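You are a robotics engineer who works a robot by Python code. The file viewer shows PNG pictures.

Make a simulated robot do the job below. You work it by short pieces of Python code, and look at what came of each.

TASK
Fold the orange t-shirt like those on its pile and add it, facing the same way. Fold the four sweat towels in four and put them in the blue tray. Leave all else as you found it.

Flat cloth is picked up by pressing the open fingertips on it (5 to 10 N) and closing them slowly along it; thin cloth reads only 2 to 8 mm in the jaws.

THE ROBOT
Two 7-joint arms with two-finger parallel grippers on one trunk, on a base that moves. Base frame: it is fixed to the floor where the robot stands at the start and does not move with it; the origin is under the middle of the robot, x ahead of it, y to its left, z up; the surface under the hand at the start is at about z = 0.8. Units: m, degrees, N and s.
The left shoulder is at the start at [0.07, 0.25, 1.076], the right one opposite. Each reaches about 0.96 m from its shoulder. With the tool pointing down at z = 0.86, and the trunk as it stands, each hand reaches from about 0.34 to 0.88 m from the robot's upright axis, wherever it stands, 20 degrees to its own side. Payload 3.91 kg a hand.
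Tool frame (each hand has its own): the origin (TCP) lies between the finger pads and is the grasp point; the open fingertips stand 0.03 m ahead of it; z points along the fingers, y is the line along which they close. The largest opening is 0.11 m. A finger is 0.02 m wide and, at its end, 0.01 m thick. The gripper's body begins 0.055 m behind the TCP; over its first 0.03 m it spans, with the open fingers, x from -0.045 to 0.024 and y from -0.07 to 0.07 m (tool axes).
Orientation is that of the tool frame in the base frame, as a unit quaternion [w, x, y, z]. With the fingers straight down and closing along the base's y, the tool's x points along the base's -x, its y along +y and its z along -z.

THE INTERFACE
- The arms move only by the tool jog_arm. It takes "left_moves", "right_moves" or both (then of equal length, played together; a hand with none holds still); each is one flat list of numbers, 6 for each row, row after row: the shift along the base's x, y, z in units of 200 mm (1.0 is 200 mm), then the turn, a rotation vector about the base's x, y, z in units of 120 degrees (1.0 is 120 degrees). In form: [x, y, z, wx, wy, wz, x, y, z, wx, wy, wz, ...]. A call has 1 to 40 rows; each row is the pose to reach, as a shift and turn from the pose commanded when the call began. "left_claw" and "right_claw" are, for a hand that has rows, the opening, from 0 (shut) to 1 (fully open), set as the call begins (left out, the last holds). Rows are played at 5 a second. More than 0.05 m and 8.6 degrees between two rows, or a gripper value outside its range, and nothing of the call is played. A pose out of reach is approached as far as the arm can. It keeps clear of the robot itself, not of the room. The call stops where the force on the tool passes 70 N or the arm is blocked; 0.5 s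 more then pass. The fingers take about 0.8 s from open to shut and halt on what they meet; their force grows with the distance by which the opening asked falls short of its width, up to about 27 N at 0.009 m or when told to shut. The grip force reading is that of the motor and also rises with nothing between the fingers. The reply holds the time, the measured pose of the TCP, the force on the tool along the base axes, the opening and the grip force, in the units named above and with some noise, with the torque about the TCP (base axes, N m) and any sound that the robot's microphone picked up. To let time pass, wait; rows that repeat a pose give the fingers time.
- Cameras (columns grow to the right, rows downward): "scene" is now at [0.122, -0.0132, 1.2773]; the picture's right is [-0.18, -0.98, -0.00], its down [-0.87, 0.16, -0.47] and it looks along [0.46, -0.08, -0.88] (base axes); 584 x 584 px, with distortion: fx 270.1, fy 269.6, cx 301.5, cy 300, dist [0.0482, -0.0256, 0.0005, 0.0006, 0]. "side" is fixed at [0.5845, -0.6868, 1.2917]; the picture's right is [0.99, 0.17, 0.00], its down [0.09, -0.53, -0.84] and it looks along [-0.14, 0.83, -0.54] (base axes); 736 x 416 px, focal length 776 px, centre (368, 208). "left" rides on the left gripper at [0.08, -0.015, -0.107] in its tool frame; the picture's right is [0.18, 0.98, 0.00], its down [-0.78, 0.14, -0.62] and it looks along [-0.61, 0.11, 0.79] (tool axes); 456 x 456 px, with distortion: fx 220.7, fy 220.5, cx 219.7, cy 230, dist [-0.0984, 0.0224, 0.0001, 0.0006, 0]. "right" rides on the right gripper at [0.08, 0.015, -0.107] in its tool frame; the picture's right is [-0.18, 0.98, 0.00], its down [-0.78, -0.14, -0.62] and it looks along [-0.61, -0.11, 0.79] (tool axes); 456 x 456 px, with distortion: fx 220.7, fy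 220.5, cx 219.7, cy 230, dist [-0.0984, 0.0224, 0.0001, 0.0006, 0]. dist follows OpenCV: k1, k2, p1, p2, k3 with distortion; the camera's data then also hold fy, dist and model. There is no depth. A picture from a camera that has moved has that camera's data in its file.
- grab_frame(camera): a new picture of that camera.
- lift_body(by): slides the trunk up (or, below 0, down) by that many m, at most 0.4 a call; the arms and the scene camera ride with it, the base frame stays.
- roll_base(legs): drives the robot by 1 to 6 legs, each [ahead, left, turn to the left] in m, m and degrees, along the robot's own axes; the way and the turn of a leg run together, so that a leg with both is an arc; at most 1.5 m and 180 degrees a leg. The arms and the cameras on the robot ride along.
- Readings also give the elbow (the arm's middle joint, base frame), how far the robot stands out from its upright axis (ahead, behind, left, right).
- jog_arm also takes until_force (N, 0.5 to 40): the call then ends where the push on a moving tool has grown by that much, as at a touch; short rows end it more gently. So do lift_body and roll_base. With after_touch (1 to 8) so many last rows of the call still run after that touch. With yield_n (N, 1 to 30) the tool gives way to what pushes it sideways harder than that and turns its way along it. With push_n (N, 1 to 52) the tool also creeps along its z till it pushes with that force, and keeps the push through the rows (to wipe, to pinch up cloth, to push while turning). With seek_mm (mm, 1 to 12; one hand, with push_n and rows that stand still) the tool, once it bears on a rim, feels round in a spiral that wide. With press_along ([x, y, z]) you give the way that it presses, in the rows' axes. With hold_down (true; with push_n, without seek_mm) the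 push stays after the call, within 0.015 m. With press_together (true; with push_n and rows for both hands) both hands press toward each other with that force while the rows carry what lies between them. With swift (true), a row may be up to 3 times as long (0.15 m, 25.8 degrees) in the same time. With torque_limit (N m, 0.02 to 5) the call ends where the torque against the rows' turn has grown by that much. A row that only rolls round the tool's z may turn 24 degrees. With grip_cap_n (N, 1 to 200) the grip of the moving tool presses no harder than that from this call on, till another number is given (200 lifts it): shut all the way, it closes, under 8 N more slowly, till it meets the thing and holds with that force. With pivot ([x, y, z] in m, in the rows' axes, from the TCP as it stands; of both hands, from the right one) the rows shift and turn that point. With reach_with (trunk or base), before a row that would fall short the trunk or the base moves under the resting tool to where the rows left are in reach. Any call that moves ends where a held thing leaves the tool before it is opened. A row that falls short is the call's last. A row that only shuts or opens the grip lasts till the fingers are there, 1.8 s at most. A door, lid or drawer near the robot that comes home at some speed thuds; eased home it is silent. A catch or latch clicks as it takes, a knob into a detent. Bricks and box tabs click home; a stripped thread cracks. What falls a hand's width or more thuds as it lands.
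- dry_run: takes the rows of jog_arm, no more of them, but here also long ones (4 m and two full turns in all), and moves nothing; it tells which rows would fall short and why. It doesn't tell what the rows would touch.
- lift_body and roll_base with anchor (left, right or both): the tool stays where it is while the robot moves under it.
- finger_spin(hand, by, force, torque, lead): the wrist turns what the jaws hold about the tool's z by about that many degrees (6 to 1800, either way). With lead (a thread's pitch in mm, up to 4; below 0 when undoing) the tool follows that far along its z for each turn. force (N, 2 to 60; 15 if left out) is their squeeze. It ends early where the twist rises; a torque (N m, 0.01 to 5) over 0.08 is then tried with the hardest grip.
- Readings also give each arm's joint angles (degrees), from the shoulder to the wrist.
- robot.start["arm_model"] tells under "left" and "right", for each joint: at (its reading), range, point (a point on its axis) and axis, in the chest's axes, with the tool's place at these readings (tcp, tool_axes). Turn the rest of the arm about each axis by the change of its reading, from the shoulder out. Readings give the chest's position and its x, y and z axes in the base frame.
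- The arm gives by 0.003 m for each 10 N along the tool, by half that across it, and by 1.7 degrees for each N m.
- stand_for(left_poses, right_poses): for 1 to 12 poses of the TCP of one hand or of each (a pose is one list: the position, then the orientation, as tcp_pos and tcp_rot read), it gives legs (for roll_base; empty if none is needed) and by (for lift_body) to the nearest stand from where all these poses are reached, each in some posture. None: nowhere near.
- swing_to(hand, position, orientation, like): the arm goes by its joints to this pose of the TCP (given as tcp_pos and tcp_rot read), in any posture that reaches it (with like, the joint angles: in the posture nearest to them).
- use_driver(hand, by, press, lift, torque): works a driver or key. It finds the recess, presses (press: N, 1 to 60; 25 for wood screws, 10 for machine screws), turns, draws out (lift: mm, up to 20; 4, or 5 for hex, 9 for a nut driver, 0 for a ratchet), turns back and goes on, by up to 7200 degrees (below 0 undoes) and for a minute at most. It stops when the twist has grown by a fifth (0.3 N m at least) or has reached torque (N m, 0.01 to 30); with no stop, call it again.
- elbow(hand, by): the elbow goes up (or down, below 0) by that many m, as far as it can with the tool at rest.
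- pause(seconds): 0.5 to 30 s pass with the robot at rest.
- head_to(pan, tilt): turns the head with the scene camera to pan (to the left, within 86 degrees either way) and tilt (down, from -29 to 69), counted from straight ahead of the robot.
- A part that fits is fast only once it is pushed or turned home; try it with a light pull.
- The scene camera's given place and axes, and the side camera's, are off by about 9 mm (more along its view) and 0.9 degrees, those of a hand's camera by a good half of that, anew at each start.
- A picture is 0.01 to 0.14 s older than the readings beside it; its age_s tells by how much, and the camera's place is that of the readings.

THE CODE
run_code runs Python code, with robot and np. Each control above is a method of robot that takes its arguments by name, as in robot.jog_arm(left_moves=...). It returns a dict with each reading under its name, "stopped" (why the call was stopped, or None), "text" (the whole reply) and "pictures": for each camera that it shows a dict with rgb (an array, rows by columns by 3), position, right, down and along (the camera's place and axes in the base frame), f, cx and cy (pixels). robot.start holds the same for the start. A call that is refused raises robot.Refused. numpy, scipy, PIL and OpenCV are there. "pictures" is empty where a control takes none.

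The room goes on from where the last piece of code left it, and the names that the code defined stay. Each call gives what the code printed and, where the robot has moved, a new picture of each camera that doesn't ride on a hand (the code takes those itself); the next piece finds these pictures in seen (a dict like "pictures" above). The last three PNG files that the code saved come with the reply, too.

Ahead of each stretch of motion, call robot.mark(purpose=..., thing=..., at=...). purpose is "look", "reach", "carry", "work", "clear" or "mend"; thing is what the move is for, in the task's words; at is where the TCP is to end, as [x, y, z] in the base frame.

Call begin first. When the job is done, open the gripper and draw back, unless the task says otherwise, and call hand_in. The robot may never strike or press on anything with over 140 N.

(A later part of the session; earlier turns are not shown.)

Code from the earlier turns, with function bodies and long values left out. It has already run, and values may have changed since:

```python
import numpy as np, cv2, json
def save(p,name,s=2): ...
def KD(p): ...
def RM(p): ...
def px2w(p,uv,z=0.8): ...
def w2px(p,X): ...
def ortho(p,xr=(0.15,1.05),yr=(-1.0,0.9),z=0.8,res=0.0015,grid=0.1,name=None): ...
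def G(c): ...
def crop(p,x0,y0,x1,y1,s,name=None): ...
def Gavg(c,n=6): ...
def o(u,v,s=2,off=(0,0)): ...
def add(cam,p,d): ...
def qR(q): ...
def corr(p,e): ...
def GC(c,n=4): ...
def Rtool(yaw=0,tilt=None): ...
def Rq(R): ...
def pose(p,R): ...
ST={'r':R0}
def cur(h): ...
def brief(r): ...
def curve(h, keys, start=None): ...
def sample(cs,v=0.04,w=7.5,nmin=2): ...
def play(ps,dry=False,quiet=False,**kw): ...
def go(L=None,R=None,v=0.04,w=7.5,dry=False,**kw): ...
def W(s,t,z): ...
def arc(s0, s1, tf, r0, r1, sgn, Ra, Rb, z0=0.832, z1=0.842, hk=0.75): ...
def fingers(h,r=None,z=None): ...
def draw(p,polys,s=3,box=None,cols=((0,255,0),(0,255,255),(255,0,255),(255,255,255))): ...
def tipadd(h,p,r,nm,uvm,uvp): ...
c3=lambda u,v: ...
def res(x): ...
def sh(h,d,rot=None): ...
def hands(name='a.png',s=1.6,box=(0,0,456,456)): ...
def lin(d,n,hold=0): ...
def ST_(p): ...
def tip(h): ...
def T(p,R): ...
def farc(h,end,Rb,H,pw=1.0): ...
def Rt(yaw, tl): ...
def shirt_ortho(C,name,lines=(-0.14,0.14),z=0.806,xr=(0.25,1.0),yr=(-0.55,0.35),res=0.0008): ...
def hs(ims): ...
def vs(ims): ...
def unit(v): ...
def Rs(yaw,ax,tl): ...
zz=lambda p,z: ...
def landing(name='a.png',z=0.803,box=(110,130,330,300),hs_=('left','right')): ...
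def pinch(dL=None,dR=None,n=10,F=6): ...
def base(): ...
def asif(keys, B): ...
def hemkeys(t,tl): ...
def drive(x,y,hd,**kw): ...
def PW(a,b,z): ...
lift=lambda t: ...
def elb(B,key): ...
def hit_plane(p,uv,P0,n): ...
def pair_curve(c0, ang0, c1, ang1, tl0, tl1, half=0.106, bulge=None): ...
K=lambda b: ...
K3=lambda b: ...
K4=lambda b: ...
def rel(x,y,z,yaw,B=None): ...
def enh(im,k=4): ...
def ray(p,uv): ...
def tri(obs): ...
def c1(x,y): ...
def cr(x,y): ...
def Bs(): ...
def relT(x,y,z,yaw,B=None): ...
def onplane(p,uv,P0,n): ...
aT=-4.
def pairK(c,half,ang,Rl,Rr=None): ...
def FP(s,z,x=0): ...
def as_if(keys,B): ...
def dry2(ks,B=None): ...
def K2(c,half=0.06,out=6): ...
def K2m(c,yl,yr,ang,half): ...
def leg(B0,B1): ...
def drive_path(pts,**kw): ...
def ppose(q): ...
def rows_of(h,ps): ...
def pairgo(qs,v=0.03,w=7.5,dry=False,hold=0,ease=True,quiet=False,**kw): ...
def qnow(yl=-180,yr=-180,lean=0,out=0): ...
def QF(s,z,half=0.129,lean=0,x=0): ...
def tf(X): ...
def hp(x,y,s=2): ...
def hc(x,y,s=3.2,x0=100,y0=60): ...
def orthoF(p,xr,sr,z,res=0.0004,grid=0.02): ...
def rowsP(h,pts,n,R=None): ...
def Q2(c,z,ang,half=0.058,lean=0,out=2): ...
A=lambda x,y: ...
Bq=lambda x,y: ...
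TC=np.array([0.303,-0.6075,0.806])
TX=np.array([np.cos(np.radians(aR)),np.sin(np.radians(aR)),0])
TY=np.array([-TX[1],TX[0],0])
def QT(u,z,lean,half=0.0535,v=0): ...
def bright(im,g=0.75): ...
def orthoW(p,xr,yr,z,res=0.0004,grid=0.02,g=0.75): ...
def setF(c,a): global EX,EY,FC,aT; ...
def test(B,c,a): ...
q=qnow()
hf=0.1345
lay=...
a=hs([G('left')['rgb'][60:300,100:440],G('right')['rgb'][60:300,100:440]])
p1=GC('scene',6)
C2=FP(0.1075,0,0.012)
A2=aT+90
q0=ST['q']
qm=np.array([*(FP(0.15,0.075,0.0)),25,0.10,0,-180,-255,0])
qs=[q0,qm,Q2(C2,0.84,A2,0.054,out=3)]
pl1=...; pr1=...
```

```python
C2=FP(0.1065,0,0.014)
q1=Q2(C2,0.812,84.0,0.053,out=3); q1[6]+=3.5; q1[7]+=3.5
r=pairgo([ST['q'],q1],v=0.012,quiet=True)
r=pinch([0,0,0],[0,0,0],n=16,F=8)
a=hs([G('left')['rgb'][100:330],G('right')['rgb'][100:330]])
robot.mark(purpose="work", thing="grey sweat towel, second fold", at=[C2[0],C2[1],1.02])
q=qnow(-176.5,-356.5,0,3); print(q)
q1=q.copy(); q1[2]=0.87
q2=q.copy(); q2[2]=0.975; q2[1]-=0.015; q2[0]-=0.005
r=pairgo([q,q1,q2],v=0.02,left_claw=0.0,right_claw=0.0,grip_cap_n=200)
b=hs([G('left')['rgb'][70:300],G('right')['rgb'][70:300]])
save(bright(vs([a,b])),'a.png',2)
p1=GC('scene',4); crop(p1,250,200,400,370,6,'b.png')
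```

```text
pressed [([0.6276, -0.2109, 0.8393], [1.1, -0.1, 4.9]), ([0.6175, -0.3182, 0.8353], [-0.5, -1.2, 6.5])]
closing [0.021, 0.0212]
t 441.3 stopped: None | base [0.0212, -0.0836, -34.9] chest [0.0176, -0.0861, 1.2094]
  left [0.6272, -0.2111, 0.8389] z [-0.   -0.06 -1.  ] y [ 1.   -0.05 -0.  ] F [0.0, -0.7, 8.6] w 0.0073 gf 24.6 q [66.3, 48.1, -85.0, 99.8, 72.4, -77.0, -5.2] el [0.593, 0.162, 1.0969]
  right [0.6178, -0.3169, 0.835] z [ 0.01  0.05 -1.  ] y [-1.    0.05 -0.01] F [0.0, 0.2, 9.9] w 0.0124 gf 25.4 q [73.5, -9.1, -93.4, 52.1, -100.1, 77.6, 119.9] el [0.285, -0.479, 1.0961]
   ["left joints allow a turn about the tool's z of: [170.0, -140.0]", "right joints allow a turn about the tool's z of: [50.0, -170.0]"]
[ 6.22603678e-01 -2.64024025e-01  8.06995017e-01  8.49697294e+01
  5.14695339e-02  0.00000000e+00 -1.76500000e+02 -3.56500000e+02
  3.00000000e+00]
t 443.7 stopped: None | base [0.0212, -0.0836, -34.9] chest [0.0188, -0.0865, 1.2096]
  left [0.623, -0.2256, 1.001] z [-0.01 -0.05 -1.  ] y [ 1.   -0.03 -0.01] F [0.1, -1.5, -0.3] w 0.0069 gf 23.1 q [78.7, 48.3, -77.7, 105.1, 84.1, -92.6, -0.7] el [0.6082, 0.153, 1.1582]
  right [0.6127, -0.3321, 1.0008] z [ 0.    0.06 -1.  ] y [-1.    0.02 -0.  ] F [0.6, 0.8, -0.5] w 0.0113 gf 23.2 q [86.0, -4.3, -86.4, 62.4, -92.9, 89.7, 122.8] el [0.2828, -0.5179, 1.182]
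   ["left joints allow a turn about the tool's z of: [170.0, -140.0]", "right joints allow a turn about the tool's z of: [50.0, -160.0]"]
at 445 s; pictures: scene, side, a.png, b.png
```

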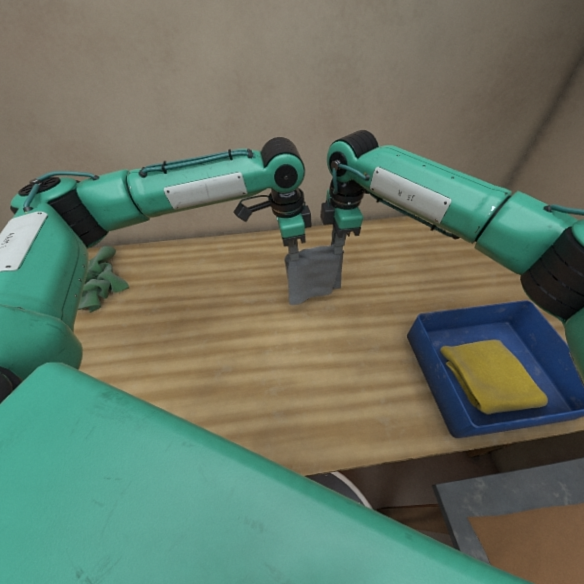

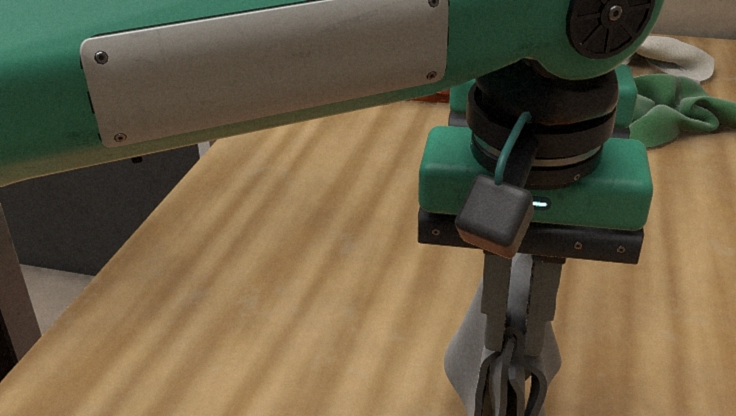

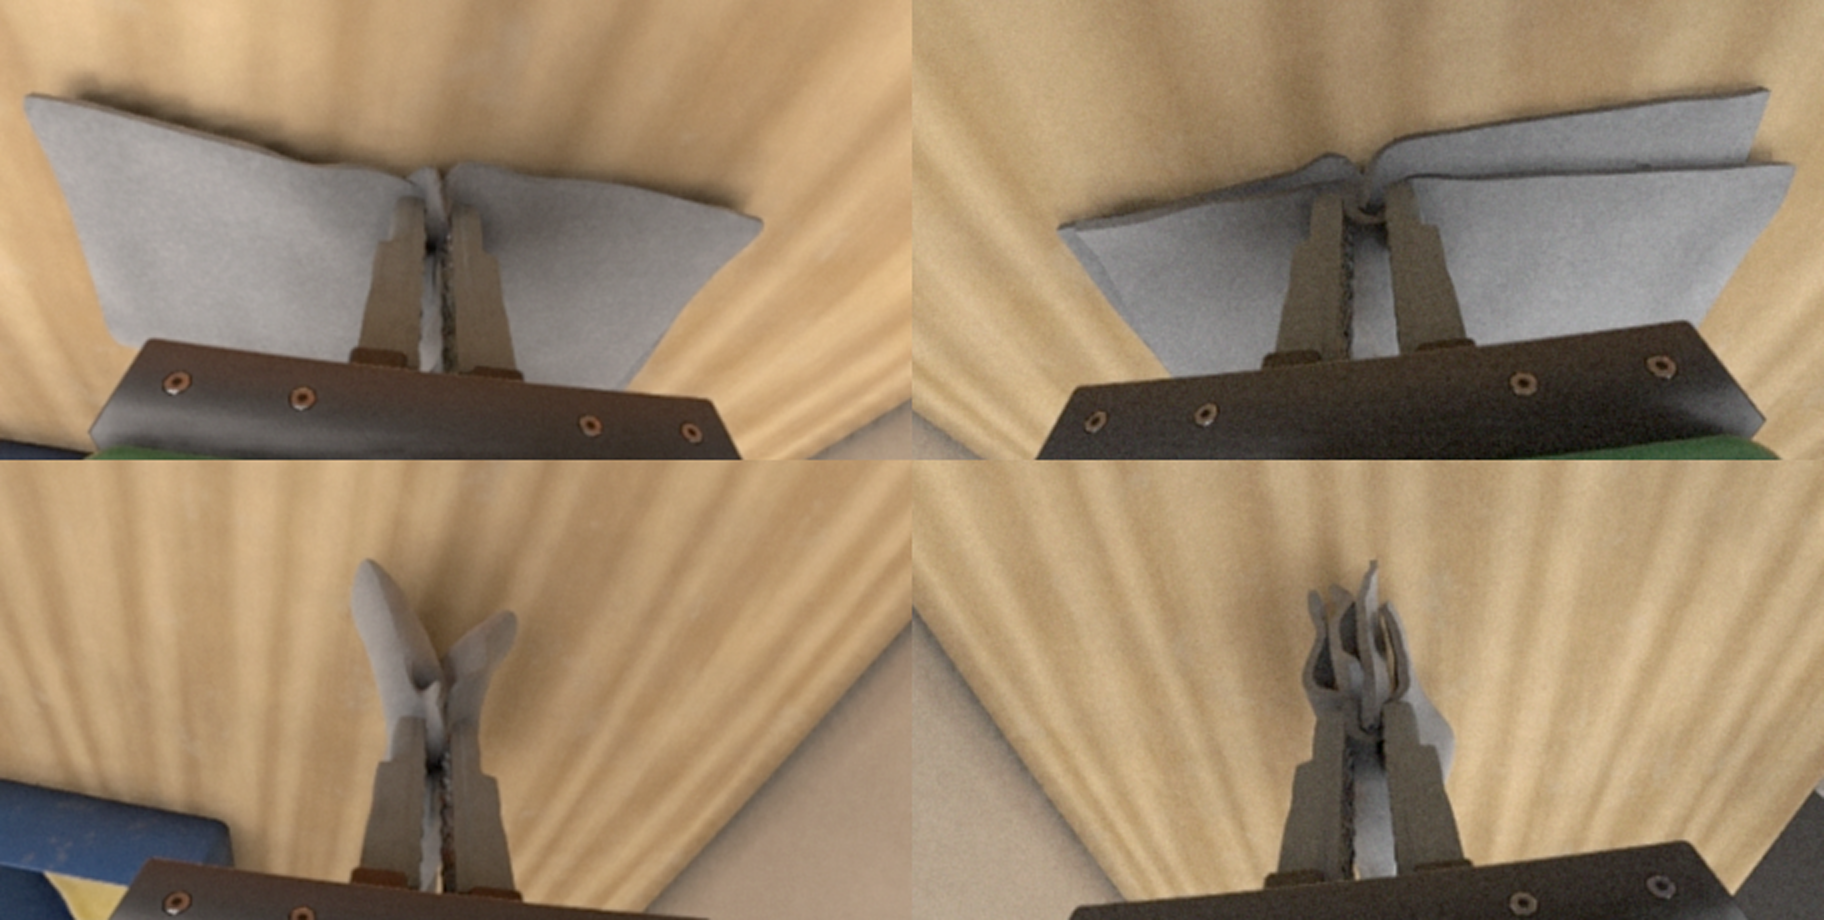

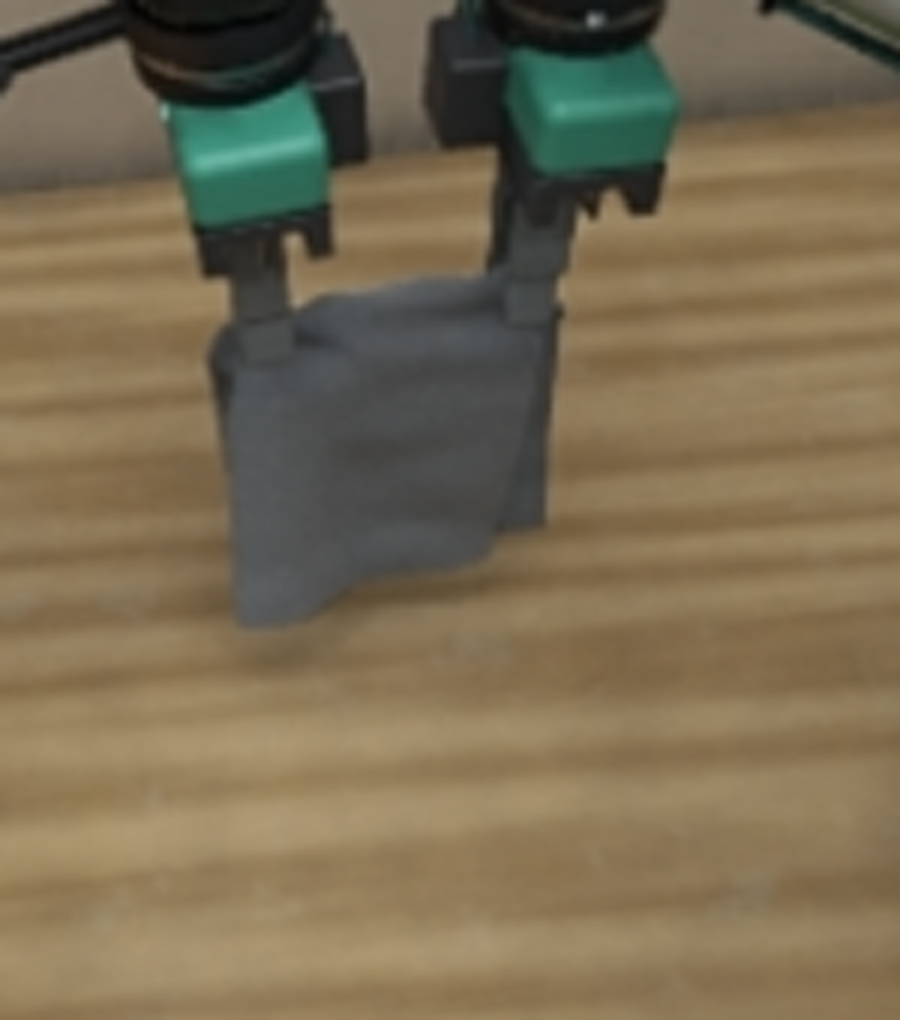

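```python
import inspect
print(ST['q']); print(QT(0.045,0.255,-3)); print(Bs())
p=G('scene'); s=G('side')
save(hs([p['rgb'],s['rgb']]) if False else p['rgb'],'a.png',1.5); save(s['rgb'],'b.png',1.3)
```

```text
[ 6.17603678e-01 -2.79024025e-01  9.75000000e-01  8.49697294e+01
  5.14695339e-02  0.00000000e+00 -1.76500000e+02 -3.56500000e+02
  3.00000000e+00]
[ 3.47807611e-01 -6.11656676e-01  1.06100000e+00  8.47000000e+01
  5.35000000e-02 -3.00000000e+00 -1.80000000e+02 -3.60000000e+02
  2.00000000e+00]
[0.0212, -0.0836, -34.9]
at 446 s; pictures: a.png, b.png
```

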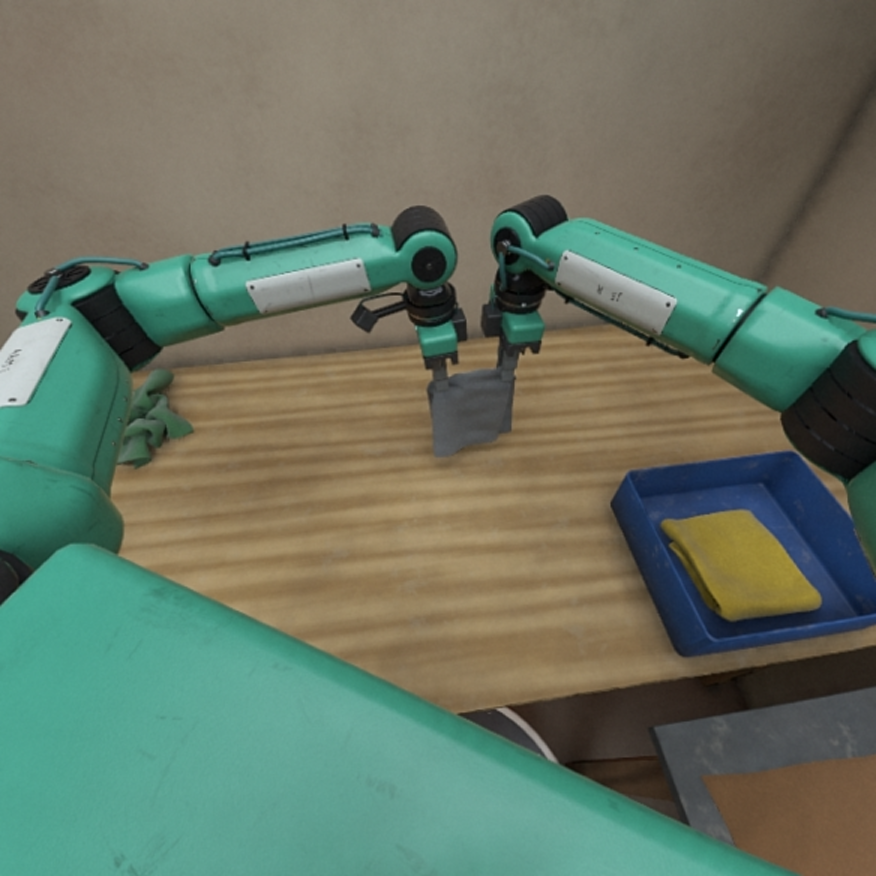

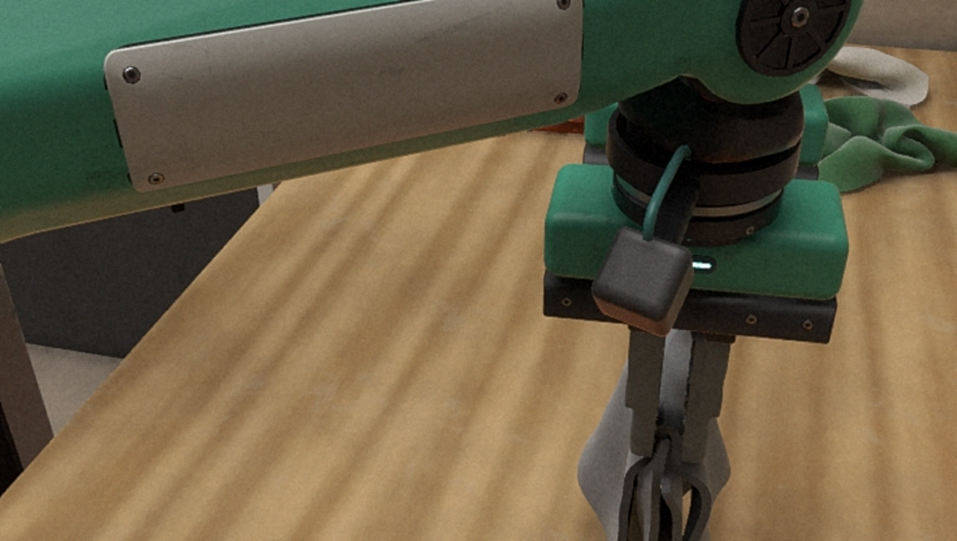

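```python
def QT3(u,z,lean,half=0.0515,v=0):
    q=QT(u,z,lean,half,v); q[8]=3; return q
q0=ST['q'].copy()
qs=[q0,[0.585,-0.315,1.03,83,0.0515,0,-177,-357,3],[0.47,-0.43,1.075,79,0.0515,-1,-179,-359,3],QT3(0.055,0.272,-3),QT3(0.05,0.215,-6)]
ok=pairgo(qs,v=0.035,dry=True)
if ok:
    robot.mark(purpose='carry',thing='grey sweat towel',at=[float(x) for x in ppose(qs[-1])[1][0]])
    pairgo(qs,v=0.035)
    p=G('scene'); save(p['rgb'],'a.png',1.6); hands('b.png',1.3)
```

```text
DRY 17 every row is in reach
t 450.0 stopped: None | base [0.0212, -0.0836, -34.9] chest [0.0178, -0.0881, 1.2082]
  left [0.3532, -0.5606, 1.0502] z [ 0.1  -0.06 -0.99] y [ 0.99 -0.09  0.1 ] F [0.1, -2.3, 0.1] w 0.0067 gf 22.4 q [89.4, -8.8, -84.3, 74.8, 81.1, -94.9, 22.5] el [0.492, -0.213, 1.2051]
  right [0.3437, -0.6665, 1.0507] z [ 0.11  0.04 -0.99] y [-0.99  0.09 -0.1 ] F [0.3, 2.1, -1.0] w 0.0113 gf 23.1 q [84.6, 53.4, -77.8, 101.2, -91.0, 91.7, 107.6] el [-0.0399, -0.73, 1.187]
   ["left joints allow a turn about the tool's z of: [160.0, -150.0]", "right joints allow a turn about the tool's z of: [60.0, -170.0]"]
at 451 s; pictures: scene, side, a.png, b.png
```

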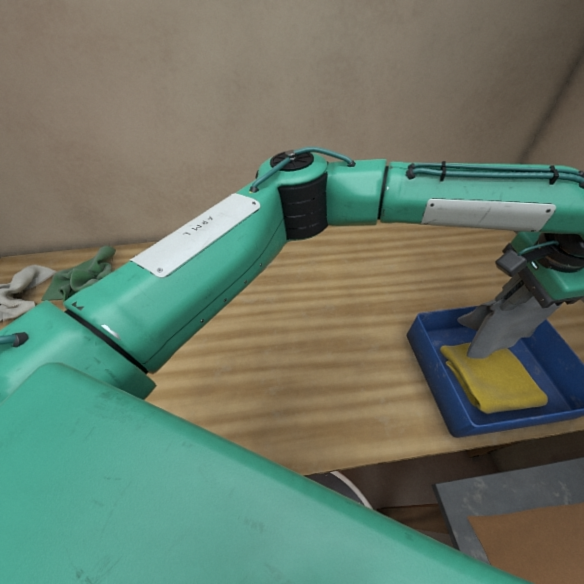

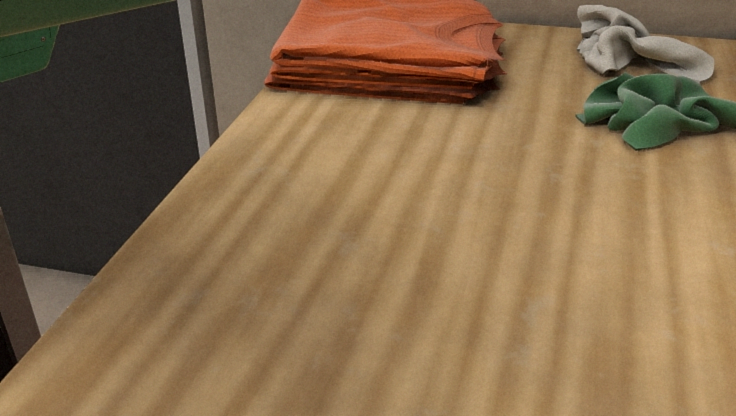

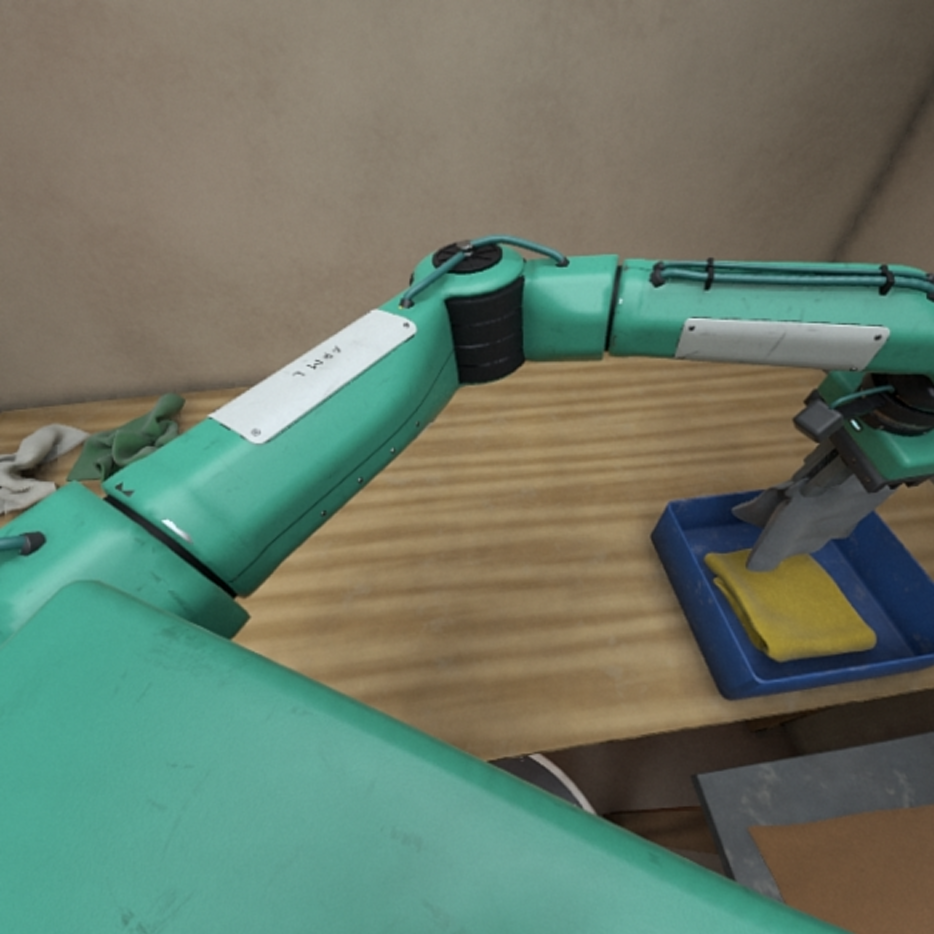

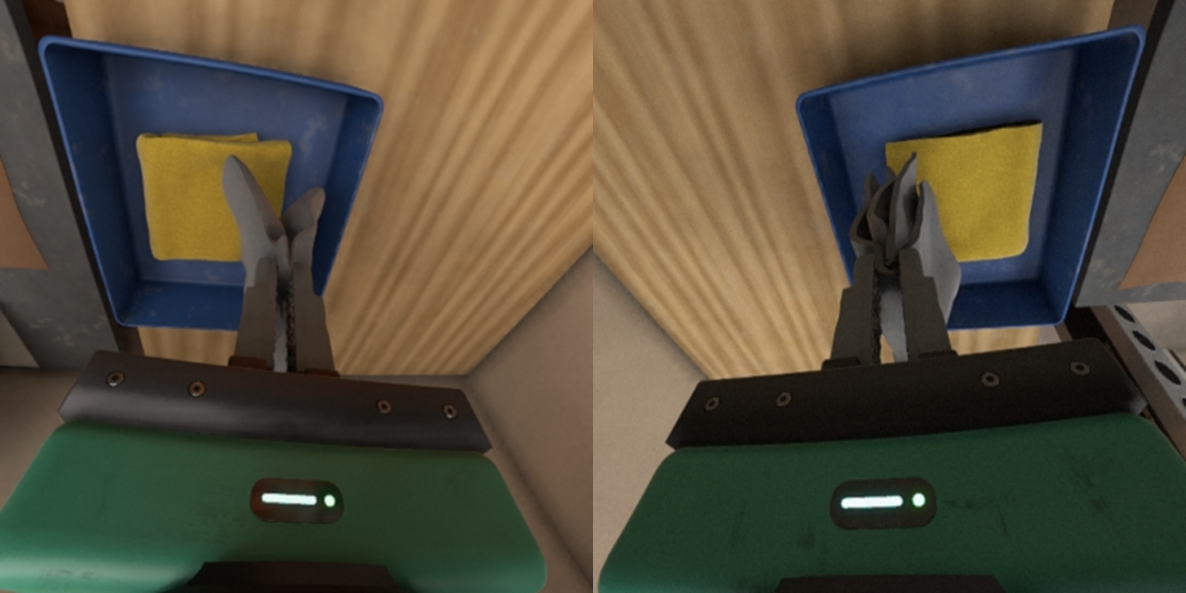

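```python
pl=G('left'); pr=G('right'); ps=G('scene')
def tt(X): 
    d=np.array(X)-TC; return np.round([d@TX,d@TY,d[2]],3)
a=tri([(pl,(232/1.3,157/1.3)),(ps,(757/1.6,570/1.6))]); b=tri([(pl,(321/1.3,189/1.3)),(ps,(733/1.6,511/1.6))])
print(a,b)
for uv in [(137,136),(291,143),(152,258)]:
    print('yl',tt(px2w(pl,(uv[0]/1.3,uv[1]/1.3),0.826)))
for uv in [(887,144),(1041,123),(1025,253)]:
    print('yr',tt(px2w(pr,((uv[0]-593)/1.3,uv[1]/1.3),0.826)))
try:
    print(tt(a[0]),tt(b[0]))
except Exception as e: print(tt(a),tt(b))
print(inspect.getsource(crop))
save(crop(ps['rgb'],420,250,584,440,1) if False else ps['rgb'][240:440,400:584],'a.png',4.5)
save(hs([pl['rgb'][80:260,130:290],pr['rgb'][80:260,150:310]]) if False else np.hstack([pl['rgb'][80:260,130:290],pr['rgb'][80:260,150:310]]),'b.png',3.5)
```

```text
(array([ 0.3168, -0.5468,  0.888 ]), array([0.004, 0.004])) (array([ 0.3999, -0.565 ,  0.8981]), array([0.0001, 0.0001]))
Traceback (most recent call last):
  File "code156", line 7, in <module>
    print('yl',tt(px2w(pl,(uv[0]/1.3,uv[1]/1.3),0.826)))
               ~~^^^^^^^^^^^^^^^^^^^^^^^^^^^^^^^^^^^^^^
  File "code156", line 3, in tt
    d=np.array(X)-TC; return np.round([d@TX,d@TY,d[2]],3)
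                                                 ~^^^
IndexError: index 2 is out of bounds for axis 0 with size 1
at 452 s; pictures: none, as the robot has not moved
```

```python
def tt(X): 
    d=np.array(X).ravel()-TC; return np.round([d@TX,d@TY,d[2]],3)
for uv in [(137,136),(291,143),(152,258)]:
    print('yl',tt(px2w(pl,(uv[0]/1.3,uv[1]/1.3),0.826)))
for uv in [(887,144),(1041,123),(1025,253)]:
    print('yr',tt(px2w(pr,((uv[0]-593)/1.3,uv[1]/1.3),0.826)))
print(tt(a[0]),tt(b[0]))
save(ps['rgb'][240:440,400:584],'a.png',4.5)
save(np.hstack([pl['rgb'][80:260,130:290],pr['rgb'][80:260,150:310]]),'b.png',3.5)
```

```text
yl [-0.088  0.056  0.02 ]
yl [0.069 0.071 0.02 ]
yl [-0.087 -0.092  0.02 ]
yr [ 0.056 -0.072  0.02 ]
yr [-0.097 -0.071  0.02 ]
yr [-0.1    0.081  0.02 ]
[0.008 0.062 0.082] [0.093 0.051 0.092]
at 452 s; pictures: a.png, b.png
```

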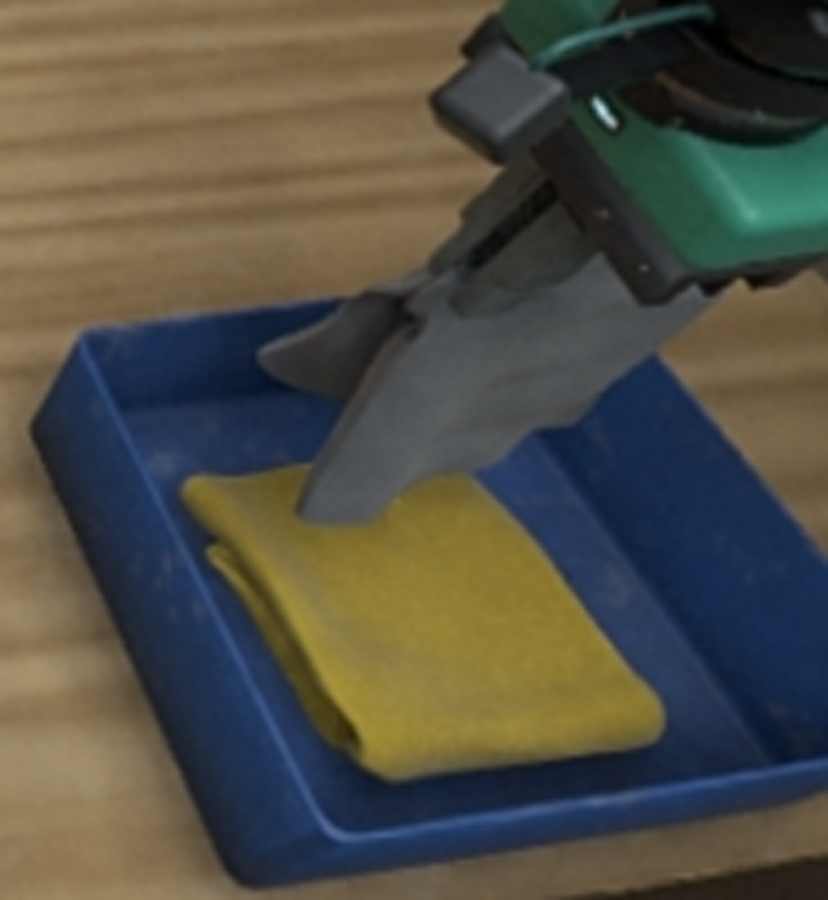

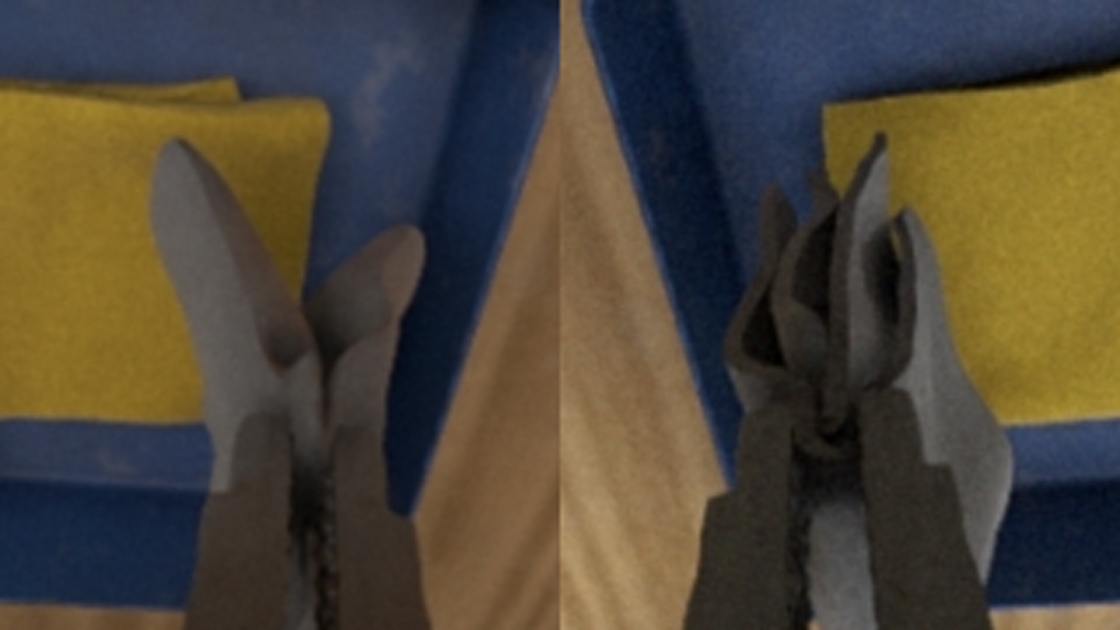

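```python
qs=[ST['q'],QT3(0.07,0.192,-13),QT3(0.10,0.174,-22)]
if pairgo(qs,v=0.016,w=6,dry=True):
    robot.mark(purpose='carry',thing='grey sweat towel',at=[float(x) for x in ppose(QT3(-0.06,0.052,-3))[1][0]])
    pairgo(qs,v=0.016,w=6)
pl=G('left'); pr=G('right'); ps=G('scene')
save(ps['rgb'][240:440,400:584],'a.png',4.5)
save(np.hstack([pl['rgb'][60:260,110:310],pr['rgb'][60:260,130:330]]),'b.png',3)
```

```text
DRY 5 every row is in reach
t 453.0 stopped: None | base [0.0212, -0.0837, -34.9] chest [0.0177, -0.0883, 1.209]
  left [0.397, -0.563, 1.0079] z [ 0.37 -0.09 -0.93] y [ 0.92 -0.08  0.38] F [0.2, -1.8, 0.5] w 0.0065 gf 21.9 q [90.3, -8.9, -94.1, 75.8, 70.0, -92.4, 24.3] el [0.4909, -0.2141, 1.209]
  right [0.387, -0.6679, 1.0071] z [ 0.37  0.02 -0.93] y [-0.93  0.08 -0.37] F [0.2, 1.3, -0.6] w 0.0113 gf 22.3 q [77.7, 54.4, -77.3, 102.5, -99.8, 72.3, 107.0] el [-0.051, -0.7279, 1.16]
   ["left joints allow a turn about the tool's z of: [160.0, -150.0]", "right joints allow a turn about the tool's z of: [60.0, -170.0]"]
at 453 s; pictures: scene, side, a.png, b.png
```

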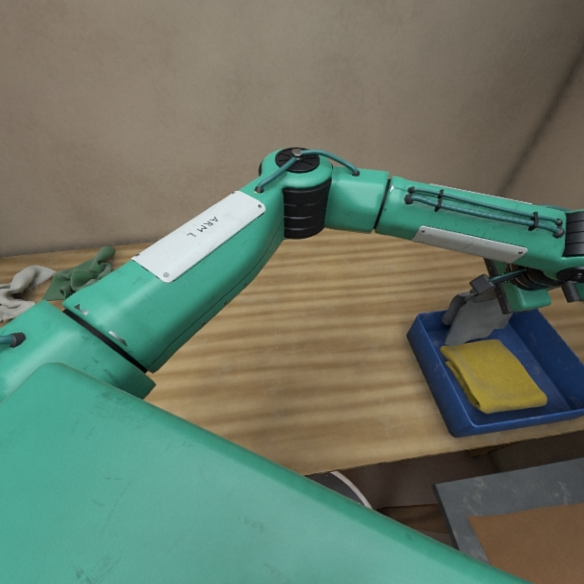

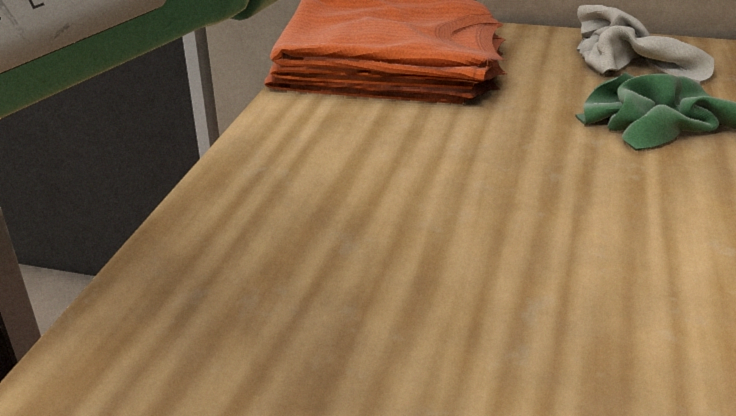

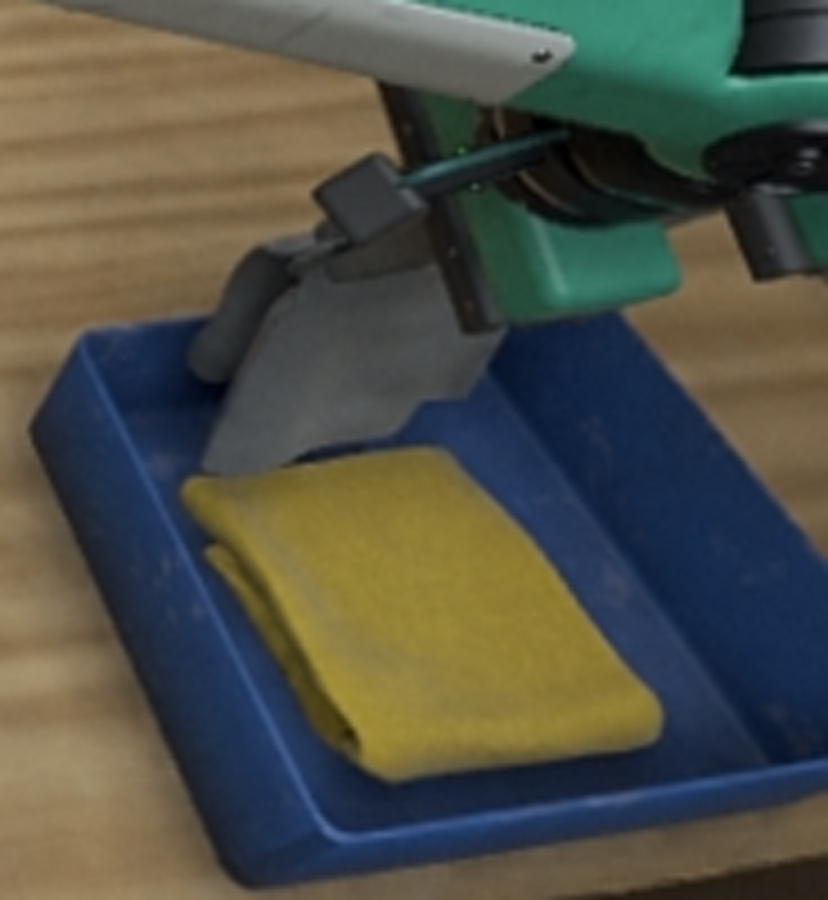

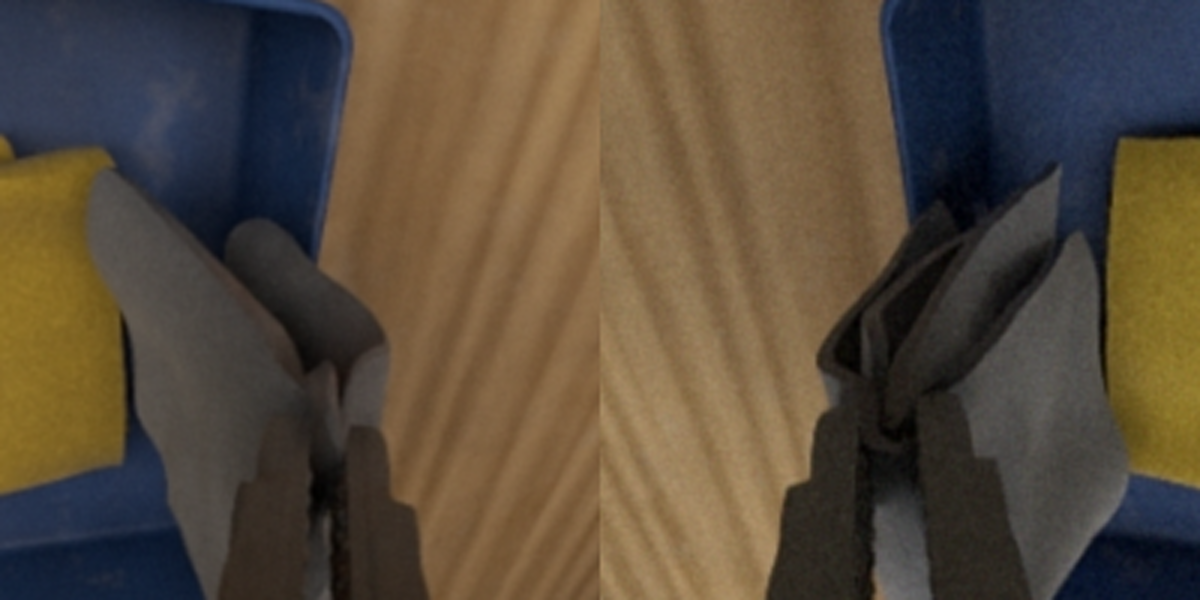

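```python
a=tri([(pl,(110+105/3,60+170/3)),(ps,(400+207/4.5,240+468/4.5))]); print(a,tt(a[0]))
a=tri([(pr,(130+(1058-600)/3,60+165/3)),(ps,(400+470/4.5,240+395/4.5))]); print(a,tt(a[0]))
a=tri([(pl,(110+105/3,60+150/3)),(ps,(400+186/4.5,240+485/4.5))]); print('yellow corner',a,tt(a[0]))
```

```text
(array([ 0.374 , -0.5474,  0.8365]), array([0.0003, 0.0003])) [0.065 0.066 0.03 ]
(array([ 0.3718, -0.6893,  0.86  ]), array([0.0014, 0.0014])) [ 0.076 -0.075  0.054]
yellow corner (array([ 0.3765, -0.5467,  0.8131]), array([0.0006, 0.0006])) [0.068 0.067 0.007]
at 453 s; pictures: none, as the robot has not moved
```

```python
qs=[ST['q'],QT3(0.085,0.158,-21),QT3(0.055,0.152,-18),QT3(0.025,0.141,-16),QT3(-0.005,0.120,-13),QT3(-0.035,0.088,-9),QT3(-0.056,0.062,-5),QT3(-0.064,0.050,-3)]
if pairgo(qs,v=0.014,w=6,dry=True):
    pairgo(qs,v=0.014,w=6)
pl=G('left'); pr=G('right'); ps=G('scene')
save(ps['rgb'][260:460,400:584],'a.png',4.5)
save(np.hstack([bright(pl['rgb'][40:300,110:410],0.8),bright(pr['rgb'][40:300,30:330],0.7)]),'b.png',2.2)
```

```text
DRY 17 every row is in reach
t 459.5 stopped: None | base [0.0212, -0.0837, -34.9] chest [0.0171, -0.0881, 1.2101]
  left [0.2416, -0.5487, 0.8868] z [ 0.06 -0.06 -1.  ] y [ 0.99 -0.1   0.06] F [0.7, -3.2, 0.2] w 0.0063 gf 21.6 q [74.8, -15.4, -95.1, 76.9, 71.1, -85.2, 33.4] el [0.4451, -0.235, 1.1079]
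  right [0.2328, -0.6543, 0.8861] z [ 0.07  0.05 -1.  ] y [-0.99  0.09 -0.06] F [0.1, 2.9, -0.5] w 0.0111 gf 22.0 q [68.4, 66.4, -84.8, 113.0, -102.1, 75.7, 107.2] el [-0.1401, -0.7199, 1.1451]
   ["left joints allow a turn about the tool's z of: [170.0, -150.0]", "right joints allow a turn about the tool's z of: [60.0, -170.0]"]
at 459 s; pictures: scene, side, a.png, b.png
```

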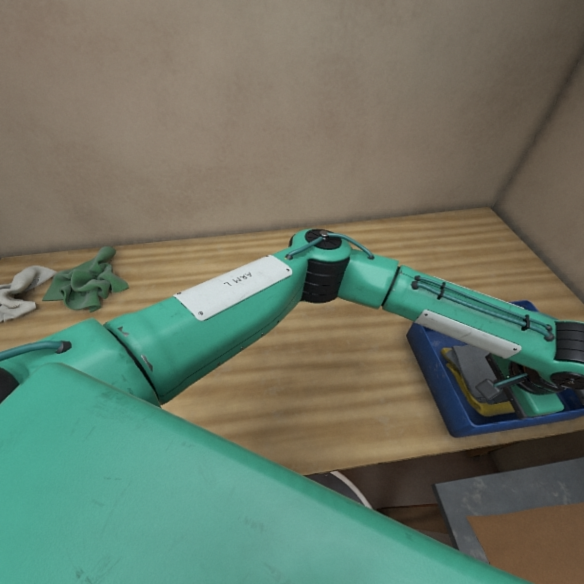

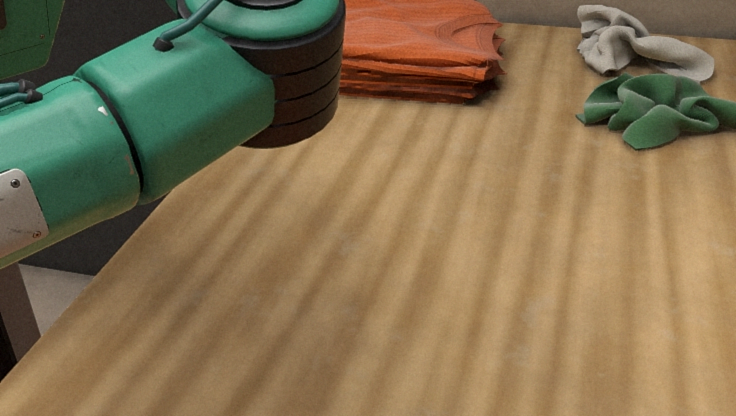

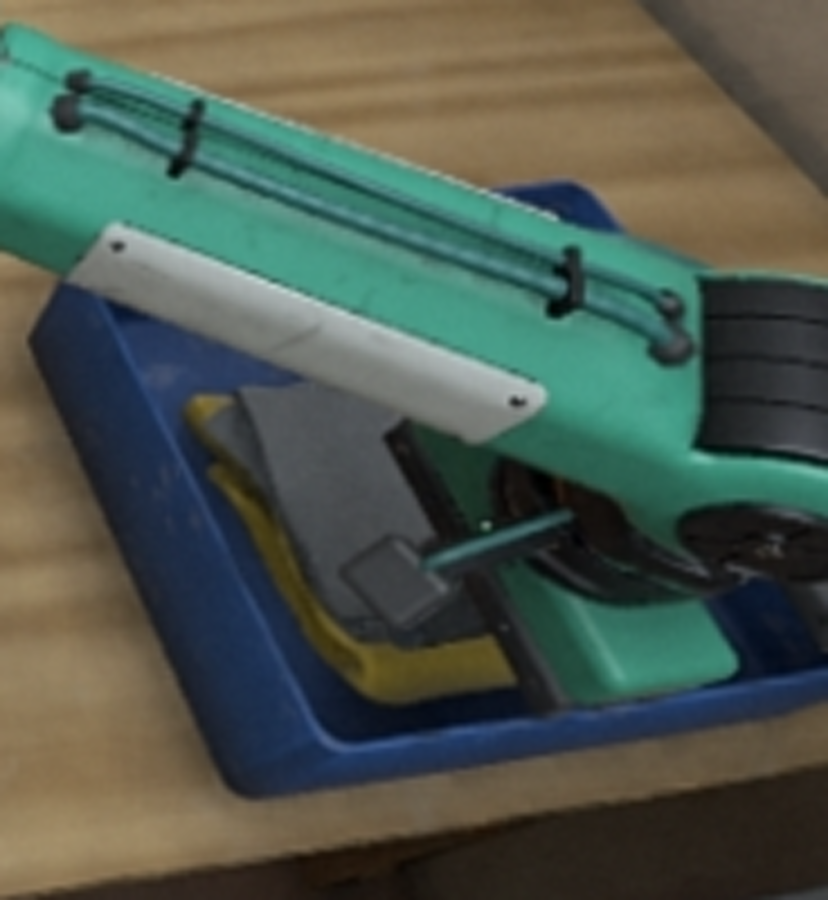

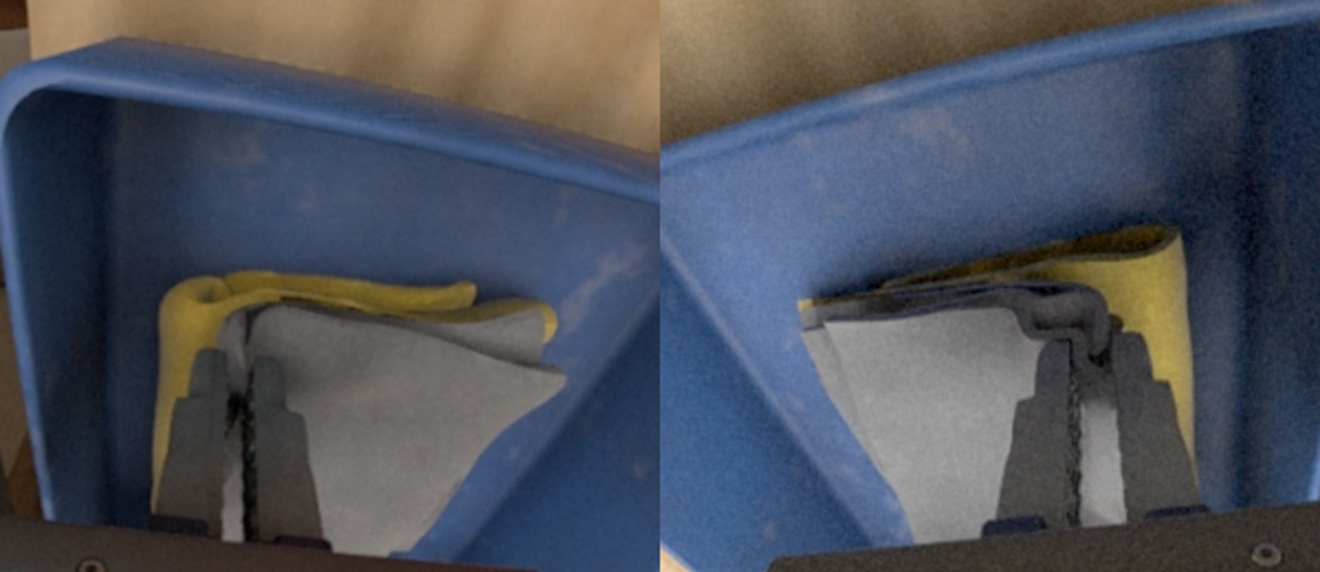

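```python
qs=[ST['q'],QT3(-0.070,0.051,-2),QT3(-0.078,0.060,0),QT3(-0.078,0.083,0)]
robot.mark(purpose='clear',thing='grey sweat towel',at=[float(x) for x in ppose(QT3(-0.07,0.16,0))[1][0]])
pairgo(qs,v=0.007,w=6,left_claw=0.3,right_claw=0.3)
pl=G('left'); pr=G('right'); ps=G('scene')
save(np.hstack([bright(pl['rgb'][40:300,110:410],0.8),bright(pr['rgb'][40:300,30:330],0.7)]),'b.png',2.2)
```

```text
t 462.0 stopped: None | base [0.0212, -0.0837, -34.9] chest [0.0175, -0.0882, 1.2093]
  left [0.2316, -0.5447, 0.9182] z [-0.01 -0.05 -1.  ] y [ 1.   -0.09 -0.01] F [0.4, -0.1, -0.3] w 0.0334 gf 0.1 q [76.4, -14.8, -91.8, 78.9, 75.5, -86.5, 34.0] el [0.4509, -0.2341, 1.1181]
  right [0.2209, -0.6535, 0.9191] z [ 0.    0.05 -1.  ] y [-1.    0.09  0.  ] F [0.0, -0.7, -0.3] w 0.0332 gf 0.0 q [71.2, 67.3, -83.2, 114.6, -98.1, 82.7, 107.3] el [-0.1429, -0.7211, 1.155]
   ["left joints allow a turn about the tool's z of: [170.0, -140.0]", "right joints allow a turn about the tool's z of: [60.0, -170.0]"]
at 462 s; pictures: scene, side, b.png
```

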